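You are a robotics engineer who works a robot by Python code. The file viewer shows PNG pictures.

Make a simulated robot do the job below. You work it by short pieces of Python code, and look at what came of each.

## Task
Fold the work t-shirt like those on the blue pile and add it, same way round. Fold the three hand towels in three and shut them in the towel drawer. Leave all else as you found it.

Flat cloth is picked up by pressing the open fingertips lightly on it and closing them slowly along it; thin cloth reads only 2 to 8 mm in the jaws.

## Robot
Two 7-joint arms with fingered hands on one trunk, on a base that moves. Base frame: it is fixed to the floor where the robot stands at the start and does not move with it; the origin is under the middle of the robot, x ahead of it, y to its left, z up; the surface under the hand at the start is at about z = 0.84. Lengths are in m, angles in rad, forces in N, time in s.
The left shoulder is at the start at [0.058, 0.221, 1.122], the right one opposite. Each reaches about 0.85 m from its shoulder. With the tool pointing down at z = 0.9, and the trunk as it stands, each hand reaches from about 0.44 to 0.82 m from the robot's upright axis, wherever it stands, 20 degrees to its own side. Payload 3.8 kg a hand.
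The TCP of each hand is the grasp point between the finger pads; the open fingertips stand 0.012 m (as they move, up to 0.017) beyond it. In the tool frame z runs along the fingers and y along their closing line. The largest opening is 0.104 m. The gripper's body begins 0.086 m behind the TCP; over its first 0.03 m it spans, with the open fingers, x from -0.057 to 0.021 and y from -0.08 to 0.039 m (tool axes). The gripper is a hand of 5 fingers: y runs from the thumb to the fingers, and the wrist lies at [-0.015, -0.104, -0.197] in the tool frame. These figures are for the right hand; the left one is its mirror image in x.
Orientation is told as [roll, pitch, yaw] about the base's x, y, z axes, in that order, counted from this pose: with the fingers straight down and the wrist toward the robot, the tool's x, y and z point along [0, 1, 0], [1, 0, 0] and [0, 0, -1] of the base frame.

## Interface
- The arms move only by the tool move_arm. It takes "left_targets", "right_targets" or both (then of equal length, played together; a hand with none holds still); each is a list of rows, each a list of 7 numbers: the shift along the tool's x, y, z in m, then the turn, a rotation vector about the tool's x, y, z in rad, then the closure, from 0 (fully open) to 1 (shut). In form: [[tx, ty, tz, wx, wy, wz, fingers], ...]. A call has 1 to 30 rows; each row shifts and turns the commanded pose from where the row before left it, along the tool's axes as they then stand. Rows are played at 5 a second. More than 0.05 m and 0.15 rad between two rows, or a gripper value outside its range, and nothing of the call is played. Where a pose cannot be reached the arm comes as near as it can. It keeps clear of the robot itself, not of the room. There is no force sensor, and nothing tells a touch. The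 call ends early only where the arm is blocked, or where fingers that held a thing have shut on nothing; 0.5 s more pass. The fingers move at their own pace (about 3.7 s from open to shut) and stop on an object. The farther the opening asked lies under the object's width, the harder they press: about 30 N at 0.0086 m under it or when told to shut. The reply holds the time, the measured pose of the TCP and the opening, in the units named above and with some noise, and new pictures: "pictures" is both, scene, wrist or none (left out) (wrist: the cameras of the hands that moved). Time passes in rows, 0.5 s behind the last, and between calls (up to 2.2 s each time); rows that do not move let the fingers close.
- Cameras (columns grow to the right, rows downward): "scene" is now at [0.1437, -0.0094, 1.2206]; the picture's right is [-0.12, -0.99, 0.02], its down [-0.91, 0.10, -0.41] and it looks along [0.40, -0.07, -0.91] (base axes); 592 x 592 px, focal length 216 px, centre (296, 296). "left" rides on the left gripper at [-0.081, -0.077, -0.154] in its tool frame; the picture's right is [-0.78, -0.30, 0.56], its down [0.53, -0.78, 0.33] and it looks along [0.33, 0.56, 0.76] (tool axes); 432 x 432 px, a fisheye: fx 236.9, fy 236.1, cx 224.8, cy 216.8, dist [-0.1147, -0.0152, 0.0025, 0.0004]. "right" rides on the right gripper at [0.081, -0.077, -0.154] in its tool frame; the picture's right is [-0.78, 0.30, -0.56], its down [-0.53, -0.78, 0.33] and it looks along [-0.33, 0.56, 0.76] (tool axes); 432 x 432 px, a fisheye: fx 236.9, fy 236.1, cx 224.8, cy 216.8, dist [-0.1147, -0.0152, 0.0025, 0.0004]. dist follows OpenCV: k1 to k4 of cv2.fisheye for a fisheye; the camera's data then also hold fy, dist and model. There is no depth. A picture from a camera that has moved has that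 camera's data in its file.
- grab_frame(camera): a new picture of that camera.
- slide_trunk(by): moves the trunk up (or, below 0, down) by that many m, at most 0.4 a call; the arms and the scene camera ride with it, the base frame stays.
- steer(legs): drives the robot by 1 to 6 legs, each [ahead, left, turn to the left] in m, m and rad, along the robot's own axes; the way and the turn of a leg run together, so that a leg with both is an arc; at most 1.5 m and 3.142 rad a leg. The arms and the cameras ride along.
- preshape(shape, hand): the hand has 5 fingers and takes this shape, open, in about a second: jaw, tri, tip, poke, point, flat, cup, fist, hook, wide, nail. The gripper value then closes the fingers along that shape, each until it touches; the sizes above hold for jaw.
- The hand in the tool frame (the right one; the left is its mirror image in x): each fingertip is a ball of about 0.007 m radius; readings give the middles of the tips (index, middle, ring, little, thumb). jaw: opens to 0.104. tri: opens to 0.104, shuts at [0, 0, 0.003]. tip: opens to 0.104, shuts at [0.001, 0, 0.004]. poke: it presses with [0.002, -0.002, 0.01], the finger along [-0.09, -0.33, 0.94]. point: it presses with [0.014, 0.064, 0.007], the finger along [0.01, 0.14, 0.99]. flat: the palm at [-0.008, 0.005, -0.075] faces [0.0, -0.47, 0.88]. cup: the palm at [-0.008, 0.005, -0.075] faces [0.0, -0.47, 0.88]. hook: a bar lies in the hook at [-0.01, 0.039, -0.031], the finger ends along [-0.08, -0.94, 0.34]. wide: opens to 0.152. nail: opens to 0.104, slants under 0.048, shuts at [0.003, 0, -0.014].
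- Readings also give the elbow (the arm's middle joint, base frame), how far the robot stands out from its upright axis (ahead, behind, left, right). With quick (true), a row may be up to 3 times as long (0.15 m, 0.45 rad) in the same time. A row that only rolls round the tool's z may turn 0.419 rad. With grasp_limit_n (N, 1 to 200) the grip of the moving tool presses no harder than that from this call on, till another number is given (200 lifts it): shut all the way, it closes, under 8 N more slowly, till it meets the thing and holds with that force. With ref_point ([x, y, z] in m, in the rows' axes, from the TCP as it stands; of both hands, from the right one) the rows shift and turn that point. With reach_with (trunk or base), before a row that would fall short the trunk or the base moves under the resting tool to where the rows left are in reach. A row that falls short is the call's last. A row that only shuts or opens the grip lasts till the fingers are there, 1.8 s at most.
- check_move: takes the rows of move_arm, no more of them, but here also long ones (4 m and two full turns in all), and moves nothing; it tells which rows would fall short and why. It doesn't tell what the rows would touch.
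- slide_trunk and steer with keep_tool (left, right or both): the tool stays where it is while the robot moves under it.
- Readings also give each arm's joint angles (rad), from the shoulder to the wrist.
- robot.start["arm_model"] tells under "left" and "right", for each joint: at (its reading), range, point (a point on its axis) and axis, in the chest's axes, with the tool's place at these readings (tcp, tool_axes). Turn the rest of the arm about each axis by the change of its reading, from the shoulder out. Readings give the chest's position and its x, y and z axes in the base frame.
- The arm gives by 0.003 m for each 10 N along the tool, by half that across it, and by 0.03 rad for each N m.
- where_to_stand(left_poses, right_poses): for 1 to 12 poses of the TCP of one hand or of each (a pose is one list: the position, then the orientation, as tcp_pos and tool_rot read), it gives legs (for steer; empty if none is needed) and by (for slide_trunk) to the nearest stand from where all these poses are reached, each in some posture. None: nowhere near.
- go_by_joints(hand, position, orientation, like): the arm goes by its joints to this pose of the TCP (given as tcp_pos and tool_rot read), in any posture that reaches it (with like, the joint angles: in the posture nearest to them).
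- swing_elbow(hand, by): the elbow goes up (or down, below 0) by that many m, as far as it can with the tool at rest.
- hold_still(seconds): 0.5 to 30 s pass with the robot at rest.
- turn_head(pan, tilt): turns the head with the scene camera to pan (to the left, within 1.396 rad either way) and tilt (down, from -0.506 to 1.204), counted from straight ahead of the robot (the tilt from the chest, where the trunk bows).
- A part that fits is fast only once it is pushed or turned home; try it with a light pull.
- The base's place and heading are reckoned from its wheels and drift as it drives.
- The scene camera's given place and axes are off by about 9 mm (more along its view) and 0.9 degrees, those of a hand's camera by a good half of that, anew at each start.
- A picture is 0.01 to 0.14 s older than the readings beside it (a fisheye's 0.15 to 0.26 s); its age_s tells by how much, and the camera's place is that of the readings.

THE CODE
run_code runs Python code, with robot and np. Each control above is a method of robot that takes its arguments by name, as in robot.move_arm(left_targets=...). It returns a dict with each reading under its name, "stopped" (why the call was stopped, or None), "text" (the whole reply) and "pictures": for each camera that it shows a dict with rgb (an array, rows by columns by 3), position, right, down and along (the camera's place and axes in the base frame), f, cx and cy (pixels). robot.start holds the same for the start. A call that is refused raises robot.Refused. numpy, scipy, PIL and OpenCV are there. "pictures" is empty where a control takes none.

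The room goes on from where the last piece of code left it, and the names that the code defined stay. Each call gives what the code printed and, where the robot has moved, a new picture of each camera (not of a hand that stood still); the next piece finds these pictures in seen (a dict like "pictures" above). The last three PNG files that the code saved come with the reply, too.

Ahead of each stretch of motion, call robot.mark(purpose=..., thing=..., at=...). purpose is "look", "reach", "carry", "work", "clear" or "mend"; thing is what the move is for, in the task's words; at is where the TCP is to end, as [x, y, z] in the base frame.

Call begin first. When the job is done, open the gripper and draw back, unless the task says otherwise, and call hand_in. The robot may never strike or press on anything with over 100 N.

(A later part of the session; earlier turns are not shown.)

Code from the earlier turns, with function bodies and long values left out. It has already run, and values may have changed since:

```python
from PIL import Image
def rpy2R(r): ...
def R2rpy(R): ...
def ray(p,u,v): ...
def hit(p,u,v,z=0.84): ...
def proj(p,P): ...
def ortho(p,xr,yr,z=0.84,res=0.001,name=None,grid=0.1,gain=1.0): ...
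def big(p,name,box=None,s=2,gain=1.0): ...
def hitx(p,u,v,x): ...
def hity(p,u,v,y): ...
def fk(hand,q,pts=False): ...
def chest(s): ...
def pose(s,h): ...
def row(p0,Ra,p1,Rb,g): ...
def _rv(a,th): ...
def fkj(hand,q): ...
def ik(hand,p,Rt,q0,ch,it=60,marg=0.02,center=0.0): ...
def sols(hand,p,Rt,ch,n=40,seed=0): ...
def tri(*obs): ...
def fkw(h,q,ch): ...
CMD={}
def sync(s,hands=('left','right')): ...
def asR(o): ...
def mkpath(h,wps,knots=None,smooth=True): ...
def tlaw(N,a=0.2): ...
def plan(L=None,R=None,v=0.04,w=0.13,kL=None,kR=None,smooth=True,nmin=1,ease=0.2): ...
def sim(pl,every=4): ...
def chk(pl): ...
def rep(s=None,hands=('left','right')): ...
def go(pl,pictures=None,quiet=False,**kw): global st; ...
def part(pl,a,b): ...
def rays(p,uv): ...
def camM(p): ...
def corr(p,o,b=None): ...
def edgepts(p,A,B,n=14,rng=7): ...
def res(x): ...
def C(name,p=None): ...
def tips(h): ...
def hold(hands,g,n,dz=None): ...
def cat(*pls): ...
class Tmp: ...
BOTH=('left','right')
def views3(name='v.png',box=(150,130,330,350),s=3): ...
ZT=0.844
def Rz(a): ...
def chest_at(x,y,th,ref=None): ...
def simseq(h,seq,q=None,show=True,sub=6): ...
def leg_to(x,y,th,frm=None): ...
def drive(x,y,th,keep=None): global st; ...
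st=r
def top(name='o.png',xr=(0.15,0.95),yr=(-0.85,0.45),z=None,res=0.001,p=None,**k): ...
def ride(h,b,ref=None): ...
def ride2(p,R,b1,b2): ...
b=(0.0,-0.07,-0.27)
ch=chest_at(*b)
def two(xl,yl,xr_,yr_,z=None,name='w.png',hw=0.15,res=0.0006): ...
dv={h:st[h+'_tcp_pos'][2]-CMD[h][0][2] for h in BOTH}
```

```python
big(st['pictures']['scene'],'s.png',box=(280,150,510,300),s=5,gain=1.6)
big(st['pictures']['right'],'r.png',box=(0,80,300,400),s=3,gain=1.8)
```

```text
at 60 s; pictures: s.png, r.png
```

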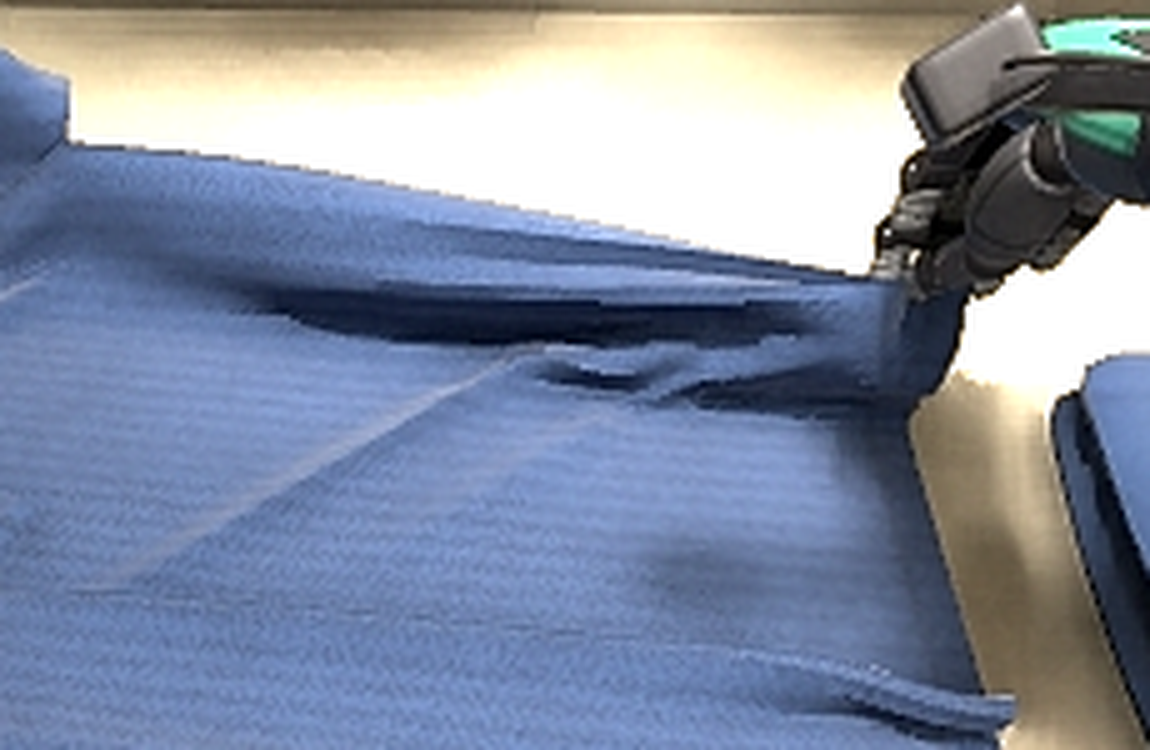

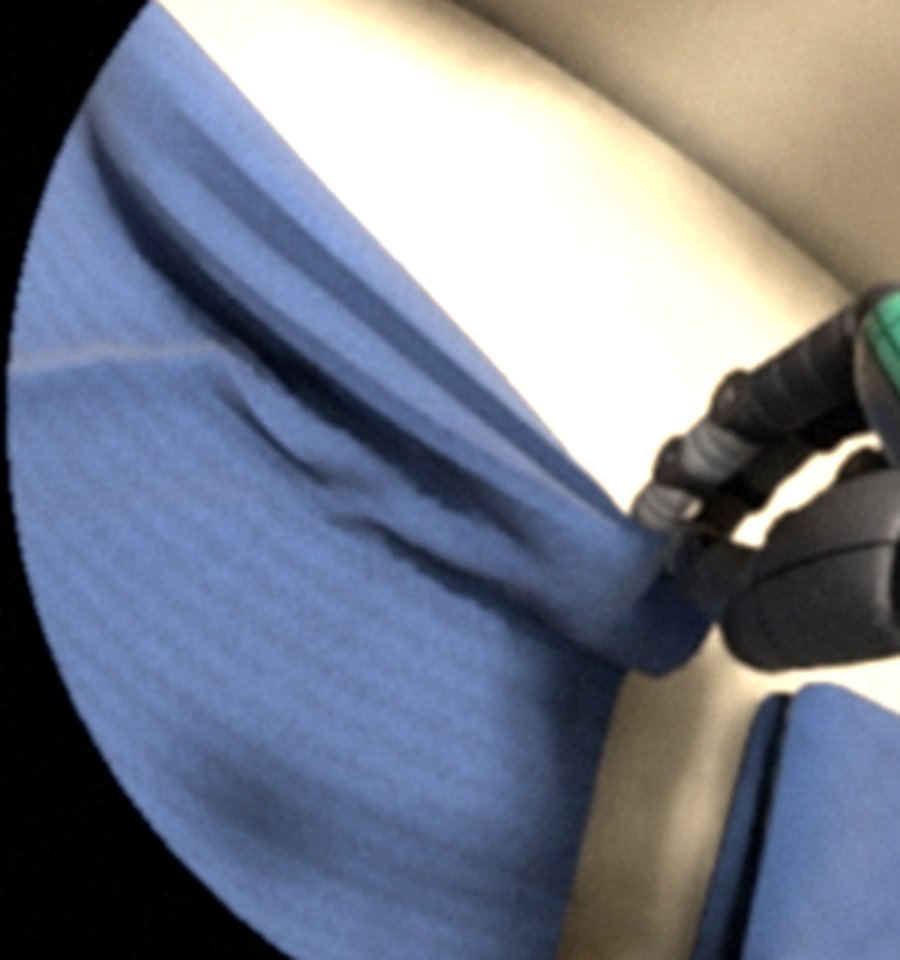

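```python
go(plan(L=[([0.712,0.177,0.995],[0,-0.05,-0.04],1)],R=[([0.63,-0.323,0.955],[0,-0.2,0],1)],v=0.015),pictures='both')
big(st['pictures']['scene'],'s.png',box=(150,120,510,340),s=3.4,gain=1.5)
```

```text
t 62.0 stopped None base [-0.0067, -0.0598, -0.275] chest [0.0132, -0.066, 1.128] out [0.73, 0.34, 0.51, 0.43]
  left [0.7125, 0.1772, 0.9948] [0.003, -0.051, -0.04] w 0.0016 elb [0.334, 0.2981, 1.0199] q [1.061, 0.869, -0.326, 1.494, 0.738, -1.503, 0.342] dev [ 0.001  0.    -0.   ]
  right [0.6309, -0.3224, 0.9543] [-0.002, -0.202, 0.002] w 0.0014 elb [0.201, -0.4851, 1.062] q [1.47, 0.552, -1.171, 1.468, 0.838, -1.079, 0.63] dev [ 0.001  0.001 -0.001]
at 62 s; pictures: scene, right, left, s.png
```

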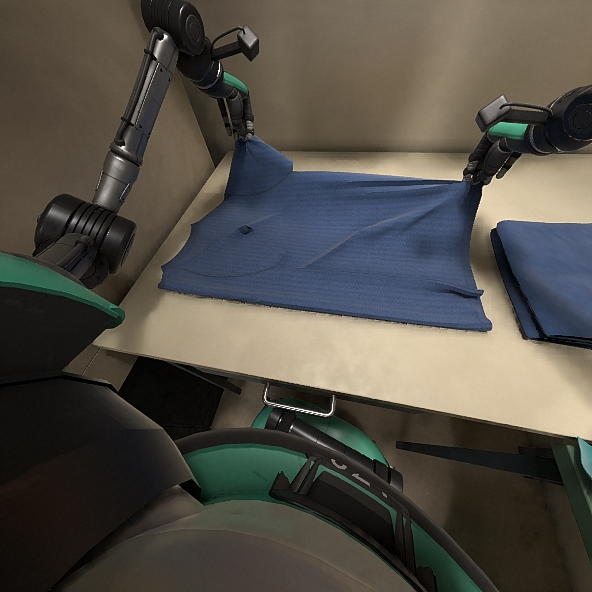

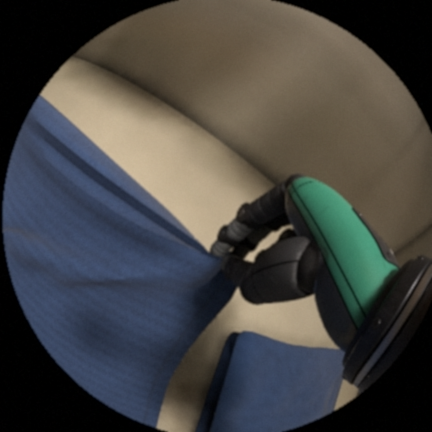

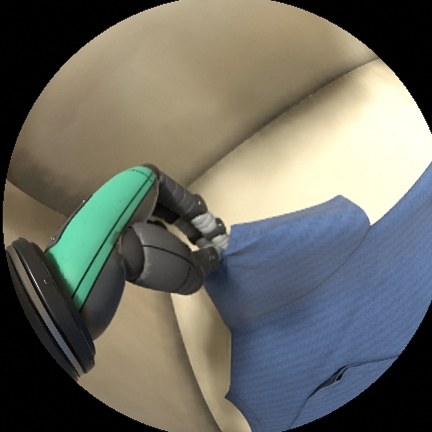

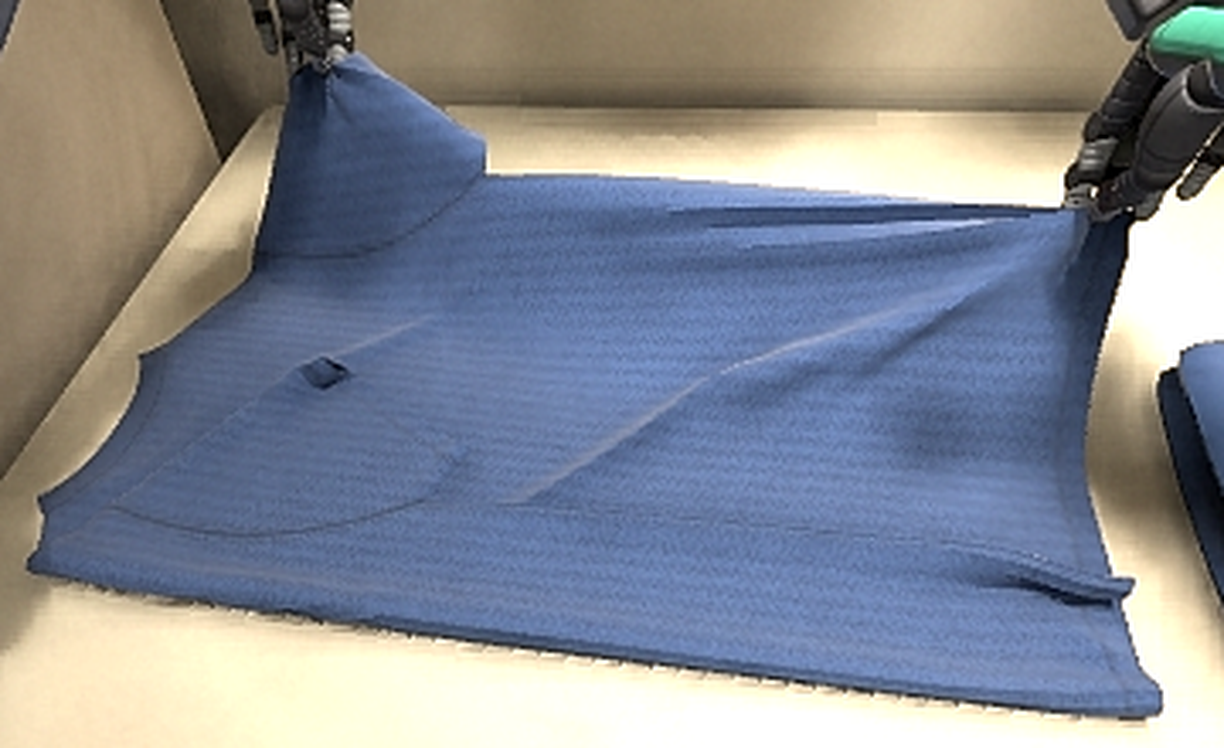

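```python
robot.mark(purpose='work',thing='work t-shirt, fold the far side',at=[0.458,0.177,0.89])
b2=(-0.135,-0.15,-0.145); print(ride('left',b2)[0])
if drive(*b2,keep='right'):
    pl=plan(L=[([0.50,0.175,0.955],[0,-0.15,0.05],1),([0.46,0.175,0.893],[0,-0.25,0.05],1)],R=[([0.595,-0.324,0.92],[0,-0.35,0],1),([0.571,-0.324,0.886],[0,-0.45,0],1)],kL=[0.5,1],kR=[0.5,1],v=0.02,ease=0.3)
    sim(pl,2); chk(pl)
top()
```

```text
[0.547 0.178 0.995]
t 65.6 stopped None base [-0.1353, -0.1506, -0.141] chest [-0.1141, -0.1542, 1.128] out [0.83, 0.36, 0.51, 0.33]
  left [0.547, 0.1804, 0.9946] [0.004, -0.051, 0.093] w 0.0016 elb [0.156, 0.2491, 1.0198] q [1.059, 0.869, -0.326, 1.494, 0.738, -1.501, 0.34] dev [-0.165  0.003 -0.   ]
  right [0.6317, -0.3209, 0.9541] [0.0, -0.197, 0.007] w 0.0014 elb [0.179, -0.4368, 1.0901] q [1.592, 0.148, -1.155, 0.747, 0.824, -0.946, 0.476] dev [ 0.002  0.002 -0.001]
left 10 rows
  1 [0.533 0.178 0.986] q [ 0.95  0.92 -0.28  1.6   0.76 -1.46  0.37] elb [0.137 0.262 1.011] wr [0.413 0.184 1.174] 
  3 [0.511 0.175 0.966] q [ 0.75  1.   -0.19  1.75  0.79 -1.38  0.43] elb [0.104 0.282 1.001] wr [0.382 0.184 1.149] 
  5 [0.49  0.175 0.943] q [ 0.52  1.06 -0.08  1.88  0.78 -1.27  0.5 ] elb [0.069 0.299 0.996] wr [0.352 0.183 1.119] 
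  7 [0.471 0.175 0.913] q [ 0.26  1.08  0.06  1.98  0.72 -1.15  0.57] elb [0.035 0.309 0.989] wr [0.325 0.183 1.082] 
  9 [0.46  0.175 0.893] q [ 0.12  1.06  0.13  2.03  0.65 -1.08  0.59] elb [0.016 0.309 0.98 ] wr [0.31  0.183 1.058] 
right 10 rows
  1 [ 0.62  -0.322  0.945] q [ 1.53  0.25 -1.18  0.94  0.75 -0.94  0.6 ] elb [ 0.169 -0.465  1.073] wr [ 0.471 -0.338  1.111] 
  3 [ 0.602 -0.324  0.928] q [ 1.46  0.36 -1.2   1.16  0.61 -0.91  0.76] elb [ 0.153 -0.495  1.052] wr [ 0.441 -0.339  1.083] 
  5 [ 0.588 -0.324  0.912] q [ 1.39  0.43 -1.22  1.29  0.49 -0.89  0.88] elb [ 0.139 -0.513  1.036] wr [ 0.418 -0.339  1.057] 
  7 [ 0.577 -0.324  0.896] q [ 1.33  0.48 -1.22  1.38  0.37 -0.86  0.97] elb [ 0.127 -0.524  1.021] wr [ 0.4   -0.339  1.032] 
  9 [ 0.571 -0.324  0.886] q [ 1.29  0.5  -1.23  1.41  0.31 -0.85  1.02] elb [ 0.122 -0.528  1.014] wr [ 0.391 -0.339  1.018] 
CHECK: every row is in reach
at 66 s; pictures: scene, left, o.png
```

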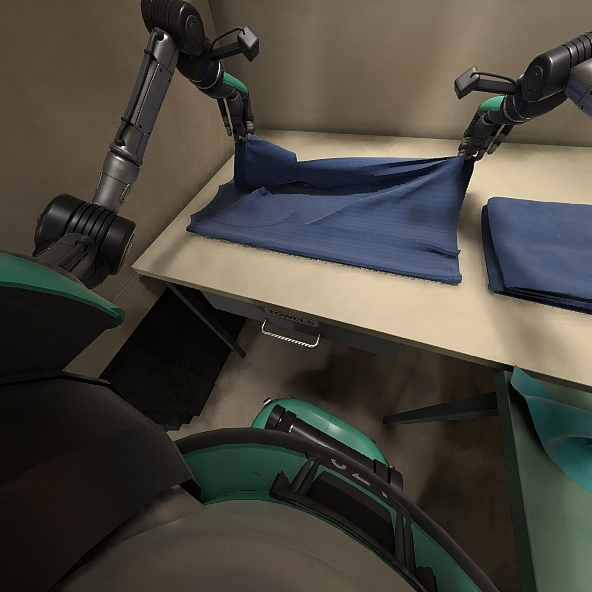

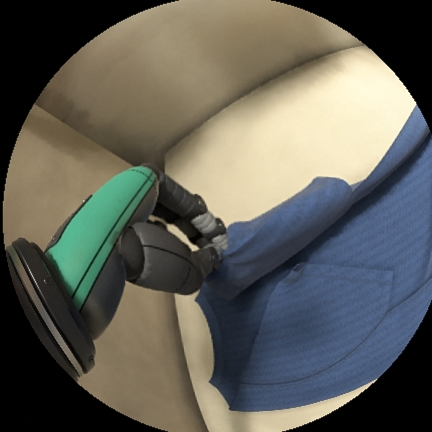

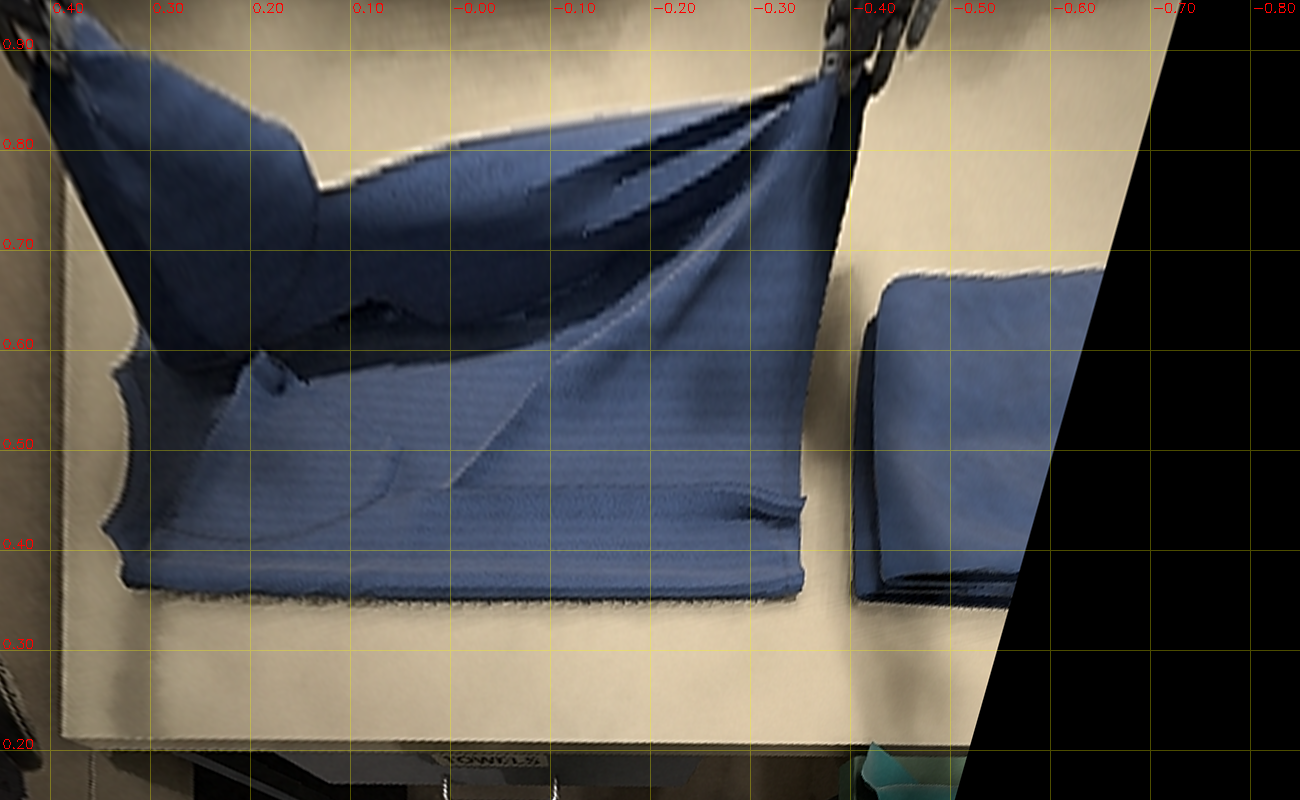

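```python
pl=plan(L=[([0.495,0.177,0.96],[0,-0.15,0.05],1),([0.455,0.177,0.895],[0,-0.25,0.05],1)],R=[([0.605,-0.322,0.928],[0,-0.35,0],1),([0.568,-0.322,0.888],[0,-0.48,0],1)],kL=[0.5,1],kR=[0.5,1],v=0.017,ease=0.3)
go(pl,pictures='both'); top(); big(st['pictures']['scene'],'s.png',box=(170,120,530,320),s=3.4,gain=1.5)
```

```text
t 69.5 stopped None base [-0.1352, -0.1505, -0.141] chest [-0.1138, -0.1542, 1.1279] out [0.75, 0.36, 0.55, 0.42]
  left [0.455, 0.1763, 0.8946] [0.003, -0.25, 0.043] w 0.0016 elb [0.011, 0.305, 0.9711] q [0.099, 1.019, 0.176, 2.047, 0.653, -1.105, 0.557] dev [-0.    -0.001 -0.   ]
  right [0.5684, -0.3218, 0.8878] [0.002, -0.478, -0.001] w 0.0013 elb [0.118, -0.5309, 1.0102] q [1.278, 0.51, -1.222, 1.447, 0.26, -0.848, 1.051] dev [ 0.  0. -0.]
at 69 s; pictures: scene, right, left, o.png, s.png
```

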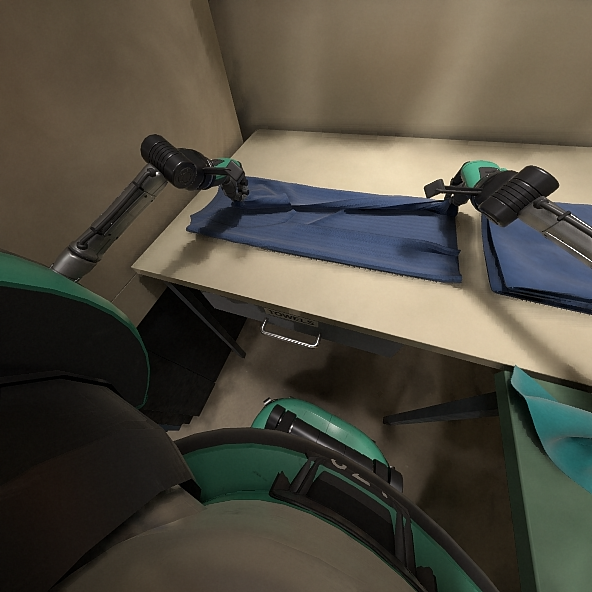

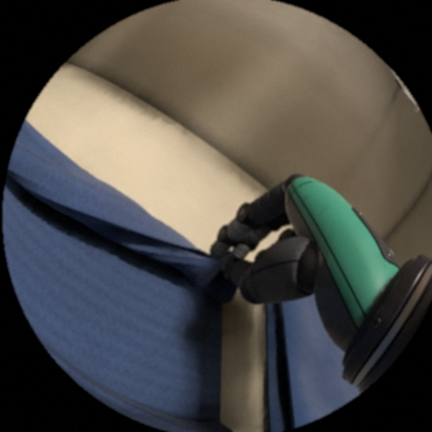

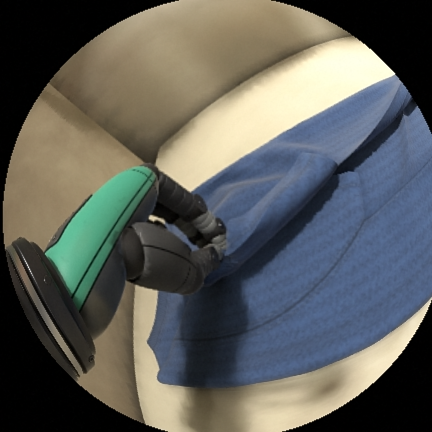

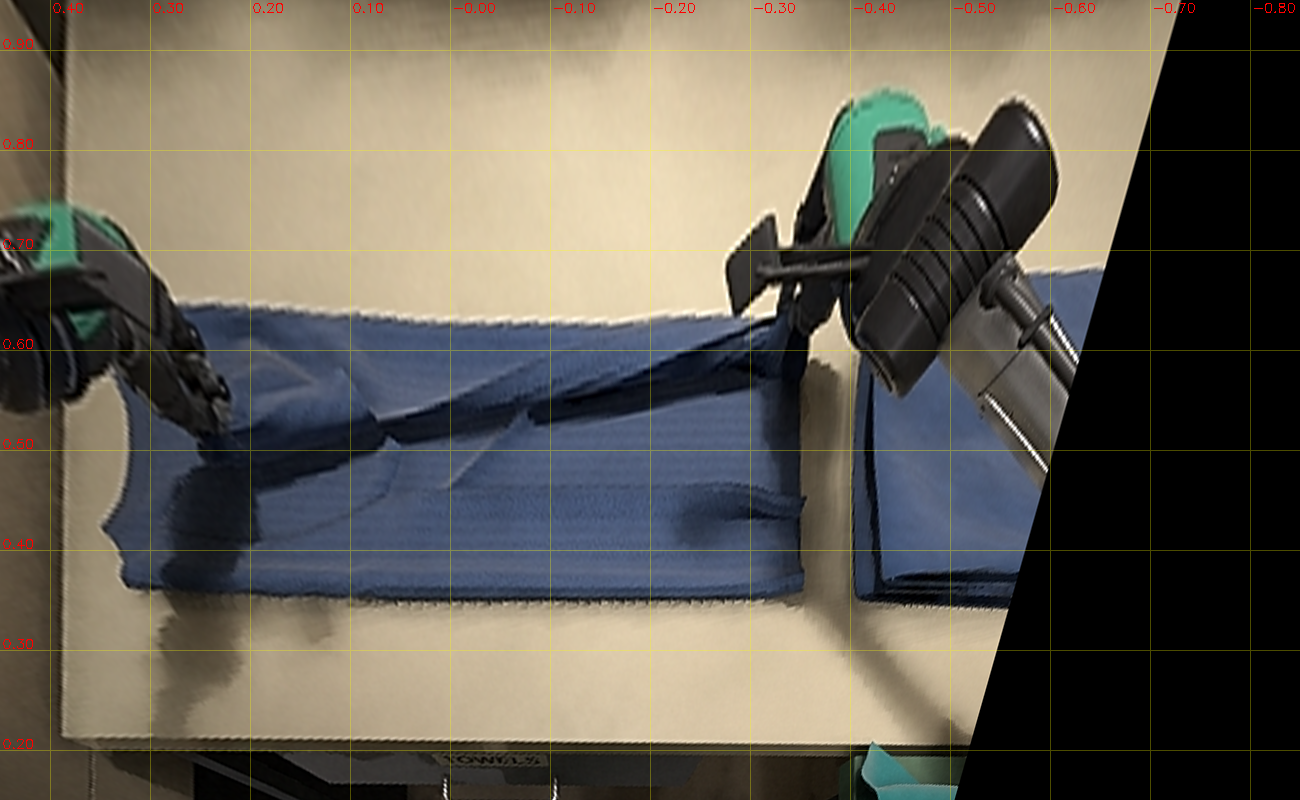

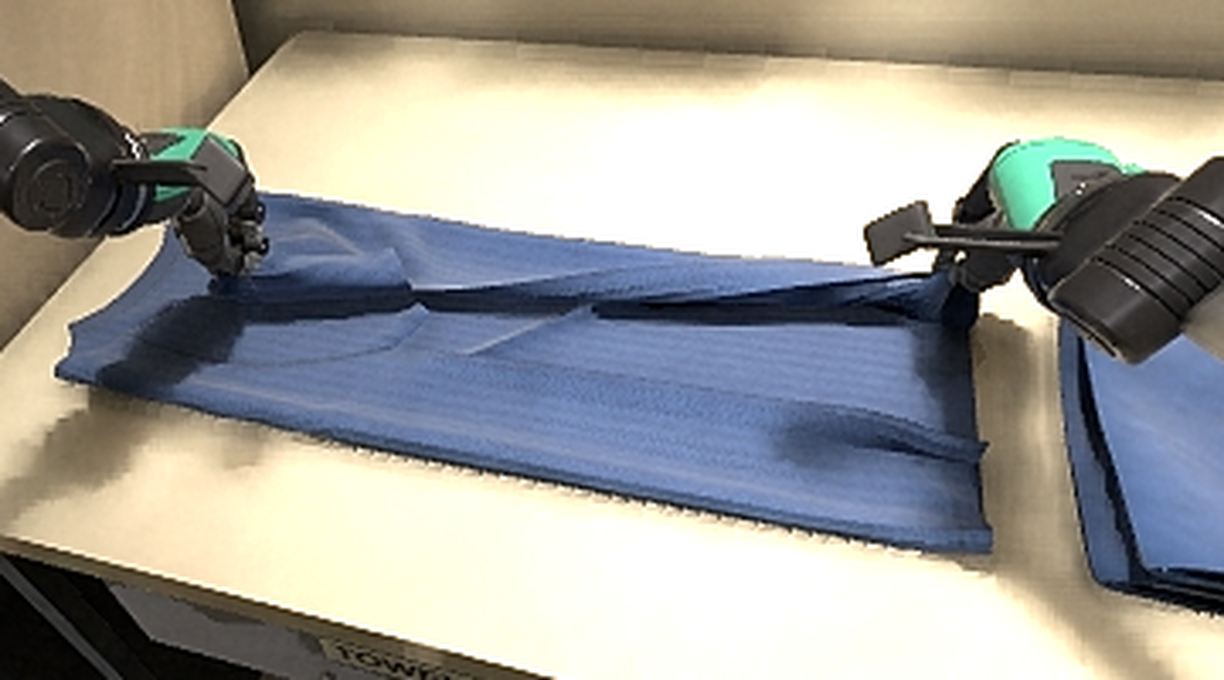

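```python
big(st['pictures']['right'],'r.png',box=(60,150,280,340),s=5,gain=2.4)
big(st['pictures']['left'],'l.png',box=(140,110,420,340),s=4,gain=1.2)
big(st['pictures']['scene'],'s.png',box=(380,170,480,240),s=10,gain=2.2)
print(st['left_fingertips'],st['right_fingertips'])
```

```text
[[-0.0062, 0.0078, 0.0033], [0.0109, 0.0112, 0.0059], [0.0271, 0.0031, 0.0], [0.0423, 0.0034, -0.0115], [0.0046, 0.004, -0.0019]] [[0.008, 0.009, 0.0041], [-0.0111, 0.0128, 0.0056], [-0.0272, 0.0028, 0.001], [-0.0426, 0.0049, -0.0117], [-0.0032, 0.0016, -0.0004]]
at 69 s; pictures: r.png, l.png, s.png
```

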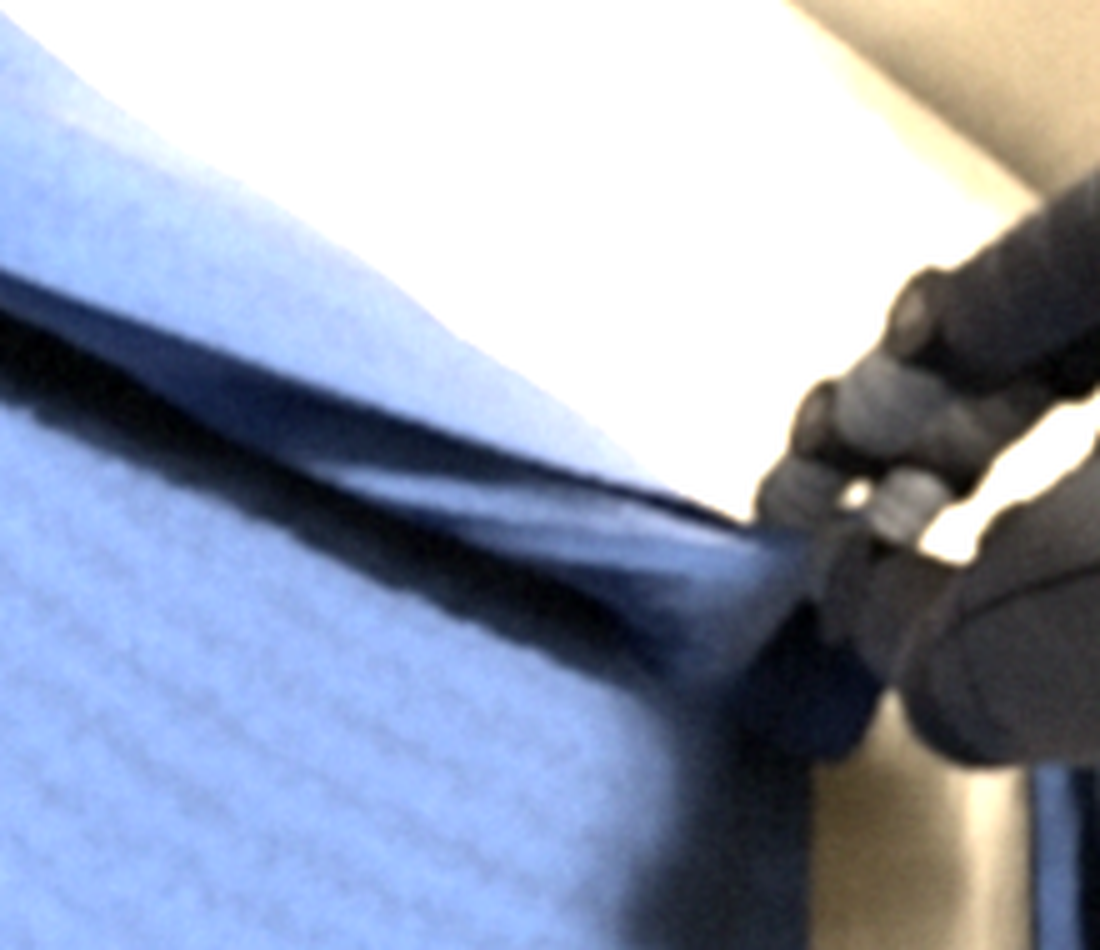

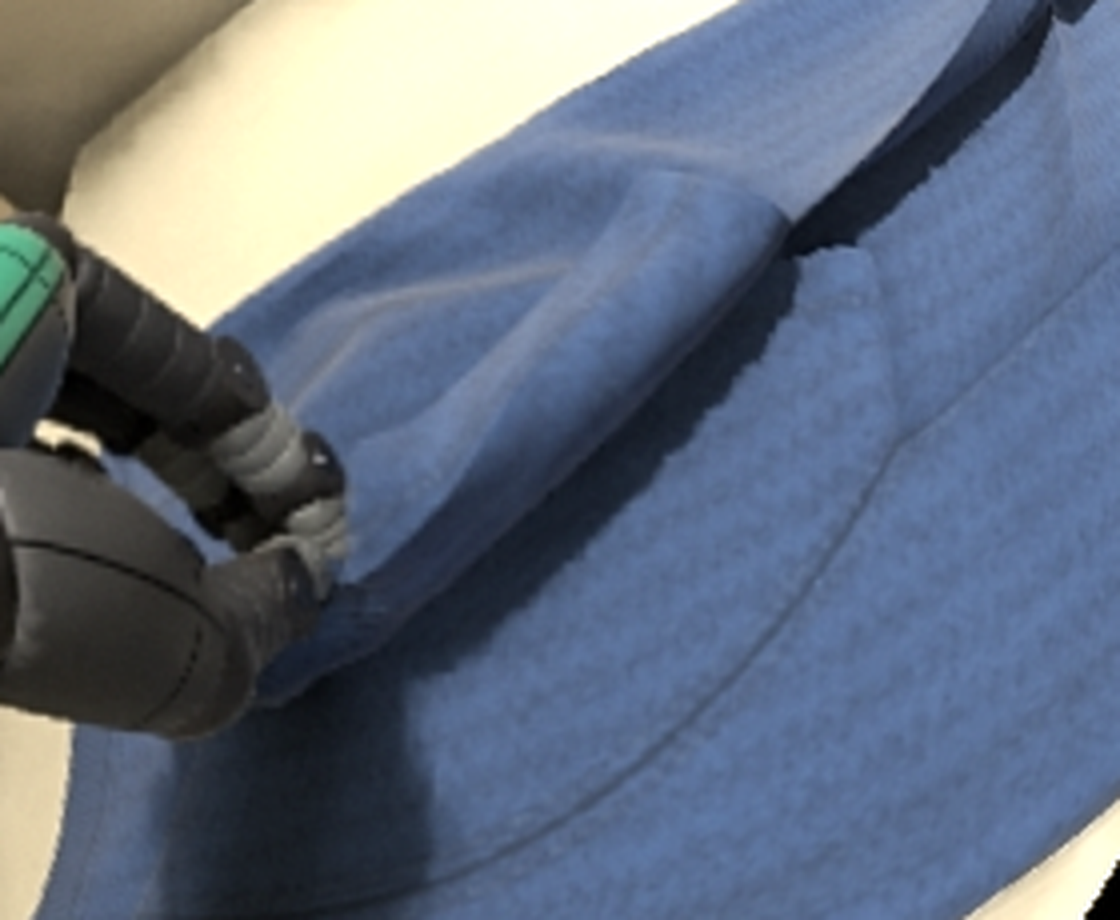

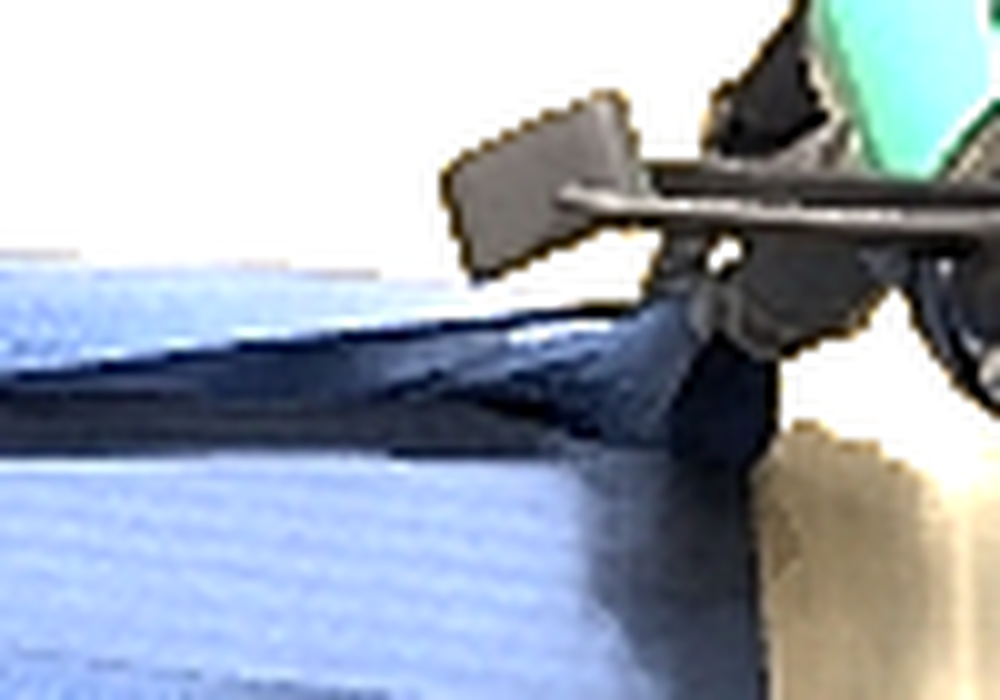

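```python
pl=plan(L=[([0.428,0.177,0.895],[0,-0.25,0.08],1)],R=[([0.528,-0.324,0.888],[0,-0.55,0],1)],v=0.012,ease=0.3)
sim(pl,2)
if chk(pl): go(pl,pictures='both'); top(); big(st['pictures']['scene'],'s.png',box=(170,120,530,320),s=3.4,gain=1.5)
```

```text
left 5 rows
  1 [0.445 0.177 0.895] q [ 0.05  1.01  0.22  2.09  0.64 -1.12  0.58] elb [0.003 0.305 0.969] wr [0.294 0.183 1.06 ] 
  3 [0.432 0.177 0.895] q [-0.02  0.99  0.28  2.14  0.62 -1.14  0.59] elb [-0.009  0.305  0.965] wr [0.281 0.181 1.06 ] 
  4 [0.428 0.177 0.895] q [-0.04  0.98  0.3   2.15  0.61 -1.15  0.59] elb [-0.012  0.305  0.964] wr [0.277 0.18  1.06 ] 
right 5 rows
  1 [ 0.553 -0.323  0.888] q [ 1.24  0.56 -1.22  1.54  0.19 -0.87  1.1 ] elb [ 0.107 -0.542  1.004] wr [ 0.366 -0.338  1.01 ] 
  3 [ 0.534 -0.324  0.888] q [ 1.2   0.61 -1.21  1.64  0.12 -0.89  1.16] elb [ 0.094 -0.554  0.998] wr [ 0.342 -0.339  1.003] 
  4 [ 0.528 -0.324  0.888] q [ 1.18  0.63 -1.21  1.67  0.1  -0.9   1.17] elb [ 0.09  -0.558  0.996] wr [ 0.336 -0.339  1.002] 
CHECK: every row is in reach
t 71.6 stopped None base [-0.1352, -0.1505, -0.141] chest [-0.1139, -0.1541, 1.1279] out [0.71, 0.36, 0.54, 0.44]
  left [0.428, 0.1767, 0.8951] [0.002, -0.251, 0.073] w 0.0016 elb [-0.0127, 0.3041, 0.9629] q [-0.04, 0.979, 0.302, 2.154, 0.618, -1.145, 0.583] dev [ 0. -0.  0.]
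  right [0.5283, -0.3247, 0.8879] [-0.004, -0.55, 0.002] w 0.0013 elb [0.0891, -0.5572, 0.994] q [1.173, 0.623, -1.194, 1.672, 0.096, -0.901, 1.159] dev [ 0.    -0.001 -0.   ]
at 72 s; pictures: scene, right, left, o.png, s.png
```

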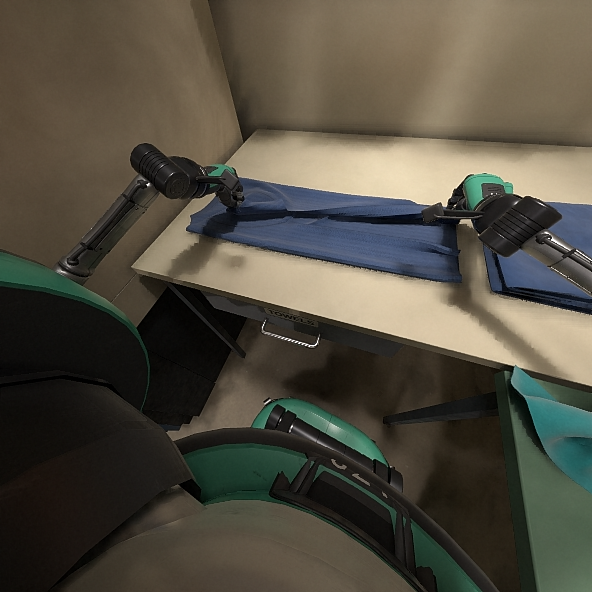

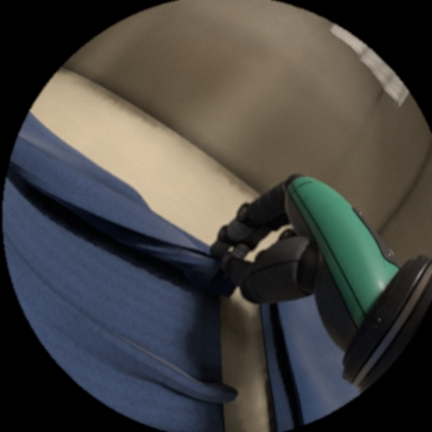

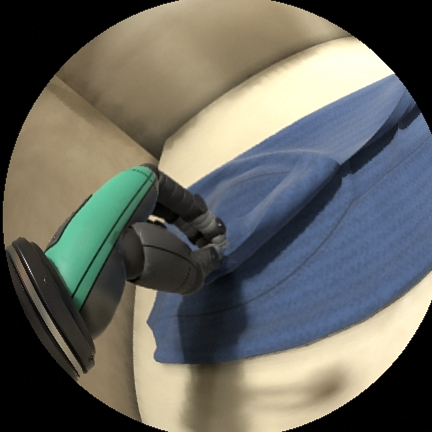

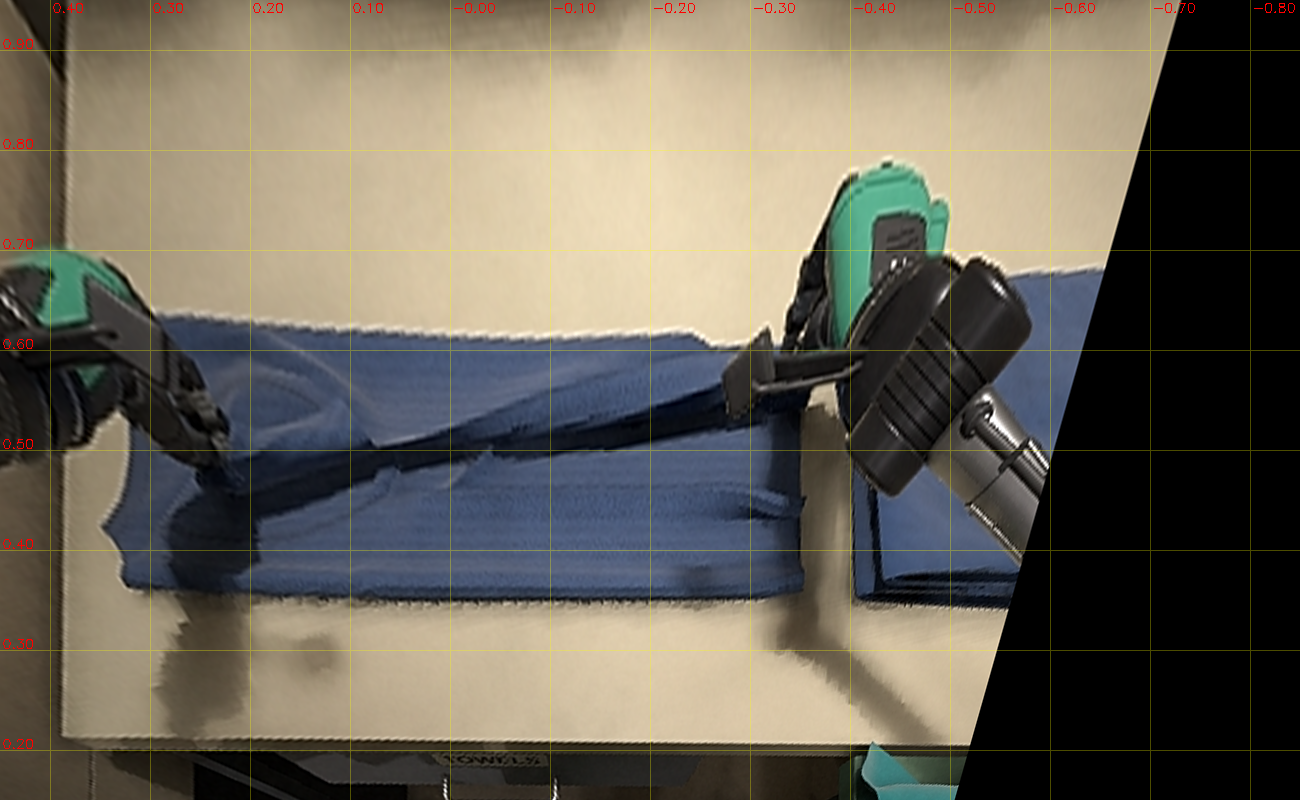

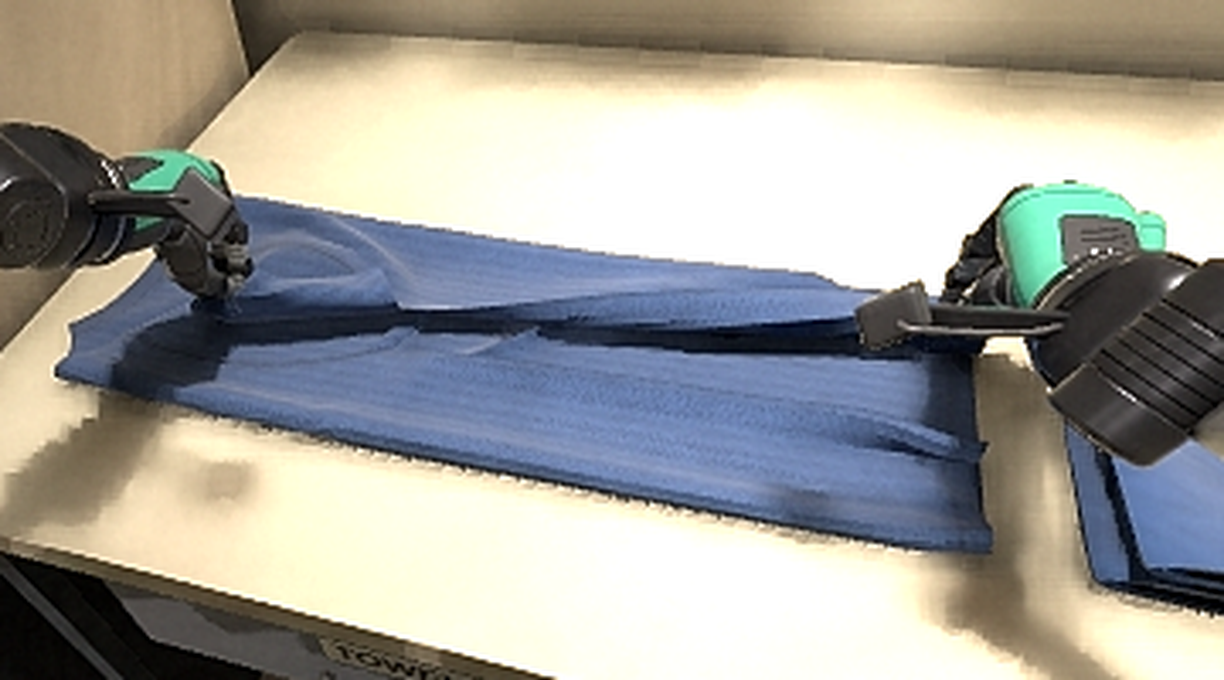

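```python
robot.mark(purpose='mend',thing='work t-shirt, far fold back to width',at=[0.465,0.177,0.893])
pl=plan(L=[([0.46,0.177,0.912],[0,-0.25,0.06],1),([0.468,0.177,0.893],[0,-0.3,0.05],1)],R=[([0.567,-0.324,0.903],[0,-0.55,0],1),([0.577,-0.324,0.885],[0,-0.6,0],1)],kL=[0.65,1],kR=[0.65,1],v=0.012,ease=0.3)
if chk(pl): go(pl,pictures='both'); top()
```

```text
CHECK: every row is in reach
t 73.7 stopped None base [-0.1352, -0.1505, -0.141] chest [-0.1139, -0.1542, 1.1276] out [0.76, 0.36, 0.55, 0.42]
  left [0.4685, 0.1769, 0.8934] [-0.004, -0.304, 0.051] w 0.0016 elb [0.0131, 0.3042, 0.9689] q [0.113, 1.014, 0.145, 2.023, 0.604, -1.037, 0.581] dev [ 0.001 -0.     0.   ]
  right [0.5772, -0.3242, 0.8852] [-0.003, -0.602, 0.002] w 0.0013 elb [0.11, -0.5291, 0.9929] q [1.204, 0.508, -1.194, 1.443, 0.035, -0.77, 1.169] dev [ 0. -0.  0.]
at 74 s; pictures: scene, right, left, o.png
```

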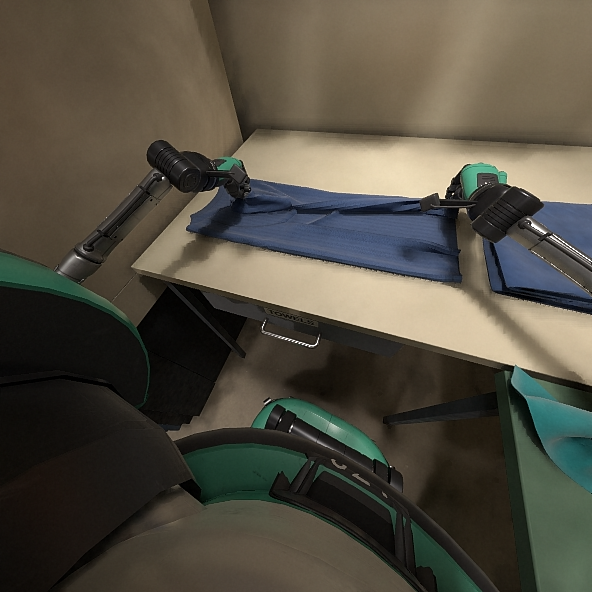

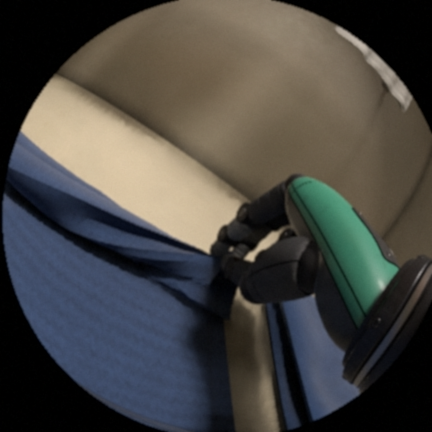

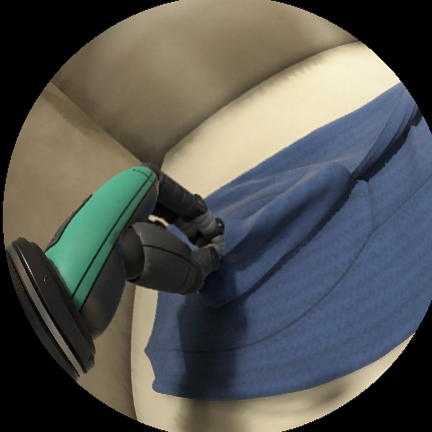

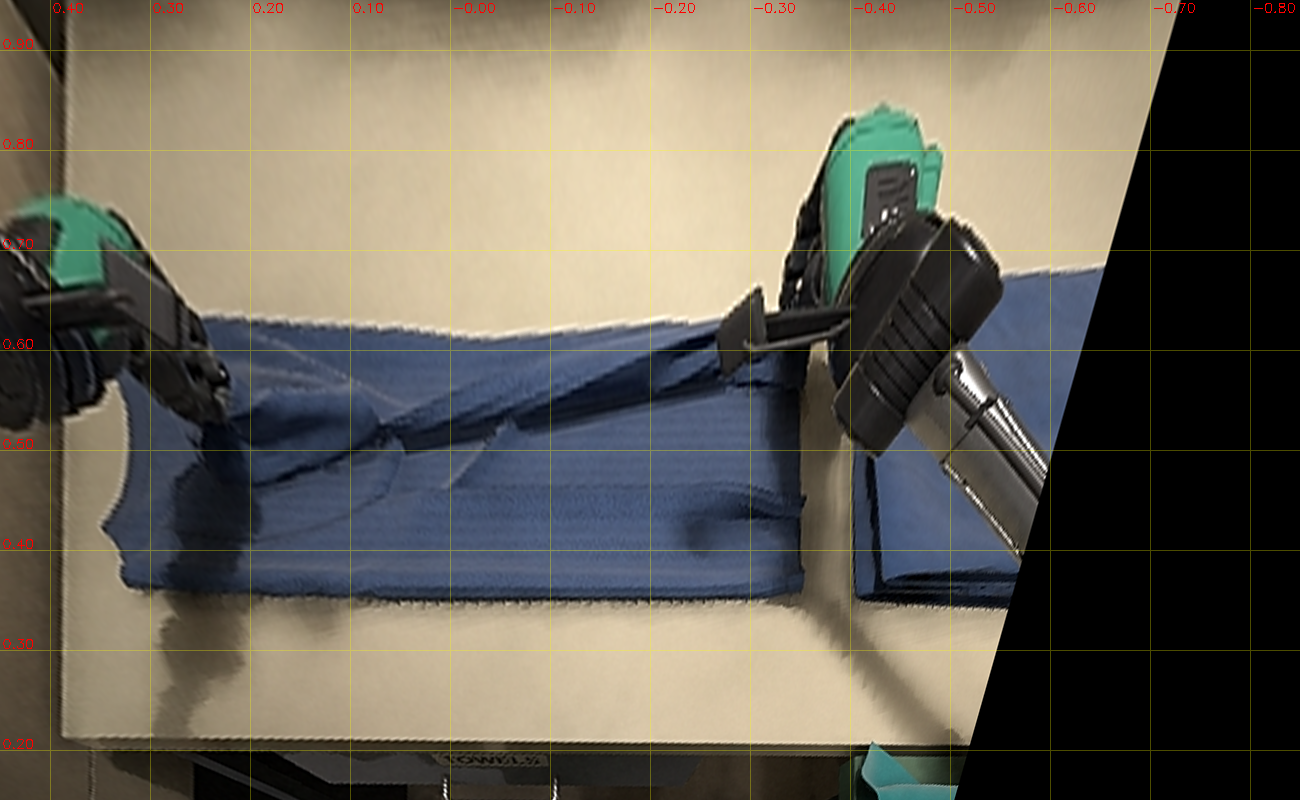

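```python
robot.mark(purpose='mend',thing='work t-shirt, lay the far side again',at=[0.63,0.177,1.035])
pl=plan(L=[([0.54,0.177,0.985],[0,-0.25,0.03],1),([0.635,0.18,1.03],[0,-0.25,0.0],1)],R=[([0.615,-0.326,0.92],[0,-0.55,0],1),([0.657,-0.328,0.932],[0,-0.5,0],1)],kL=[0.55,1],kR=[0.55,1],v=0.024,ease=0.3)
sim(pl,3)
if chk(pl): go(pl,pictures='both'); top(); big(st['pictures']['scene'],'s.png',box=(170,90,530,320),s=3.4,gain=1.5)
```

```text
left 12 rows
  2 [0.489 0.177 0.931] q [ 0.35  1.07  0.02  1.94  0.71 -1.13  0.55] elb [0.046 0.305 0.988] wr [0.335 0.185 1.093] 
  5 [0.532 0.177 0.979] q [ 0.74  1.01 -0.19  1.75  0.76 -1.24  0.43] elb [0.101 0.285 1.001] wr [0.382 0.187 1.144] 
  8 [0.588 0.178 1.013] q [ 1.06  0.87 -0.32  1.46  0.73 -1.27  0.27] elb [0.156 0.248 1.018] wr [0.438 0.191 1.178] 
  11 [0.635 0.18  1.03 ] q [ 1.27  0.74 -0.4   1.17  0.7  -1.22  0.13] elb [0.193 0.215 1.044] wr [0.485 0.195 1.195] 
right 12 rows
  2 [ 0.589 -0.325  0.901] q [ 1.26  0.48 -1.2   1.39  0.12 -0.77  1.11] elb [ 0.12  -0.524  1.005] wr [ 0.393 -0.34   1.008] 
  5 [ 0.611 -0.326  0.918] q [ 1.34  0.42 -1.21  1.27  0.24 -0.75  1.03] elb [ 0.136 -0.51   1.021] wr [ 0.418 -0.341  1.031] 
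  8 [ 0.637 -0.327  0.928] q [ 1.41  0.34 -1.22  1.09  0.36 -0.7   0.92] elb [ 0.153 -0.488  1.038] wr [ 0.448 -0.342  1.047] 
  11 [ 0.657 -0.328  0.932] q [ 1.46  0.25 -1.23  0.92  0.46 -0.65  0.83] elb [ 0.165 -0.465  1.051] wr [ 0.471 -0.343  1.055] 
CHECK: every row is in reach
t 77.2 stopped None base [-0.1352, -0.1505, -0.141] chest [-0.114, -0.1541, 1.1284] out [0.84, 0.36, 0.5, 0.35]
  left [0.635, 0.1785, 1.0301] [0.0, -0.249, -0.002] w 0.0014 elb [0.194, 0.213, 1.043] q [1.264, 0.73, -0.382, 1.169, 0.691, -1.227, 0.124] dev [ 0.    -0.002  0.   ]
  right [0.6567, -0.3285, 0.9322] [-0.002, -0.506, 0.0] w 0.0013 elb [0.1639, -0.4661, 1.051] q [1.459, 0.258, -1.225, 0.925, 0.442, -0.649, 0.838] dev [-0.    -0.001  0.   ]
at 77 s; pictures: scene, right, left, o.png, s.png
```

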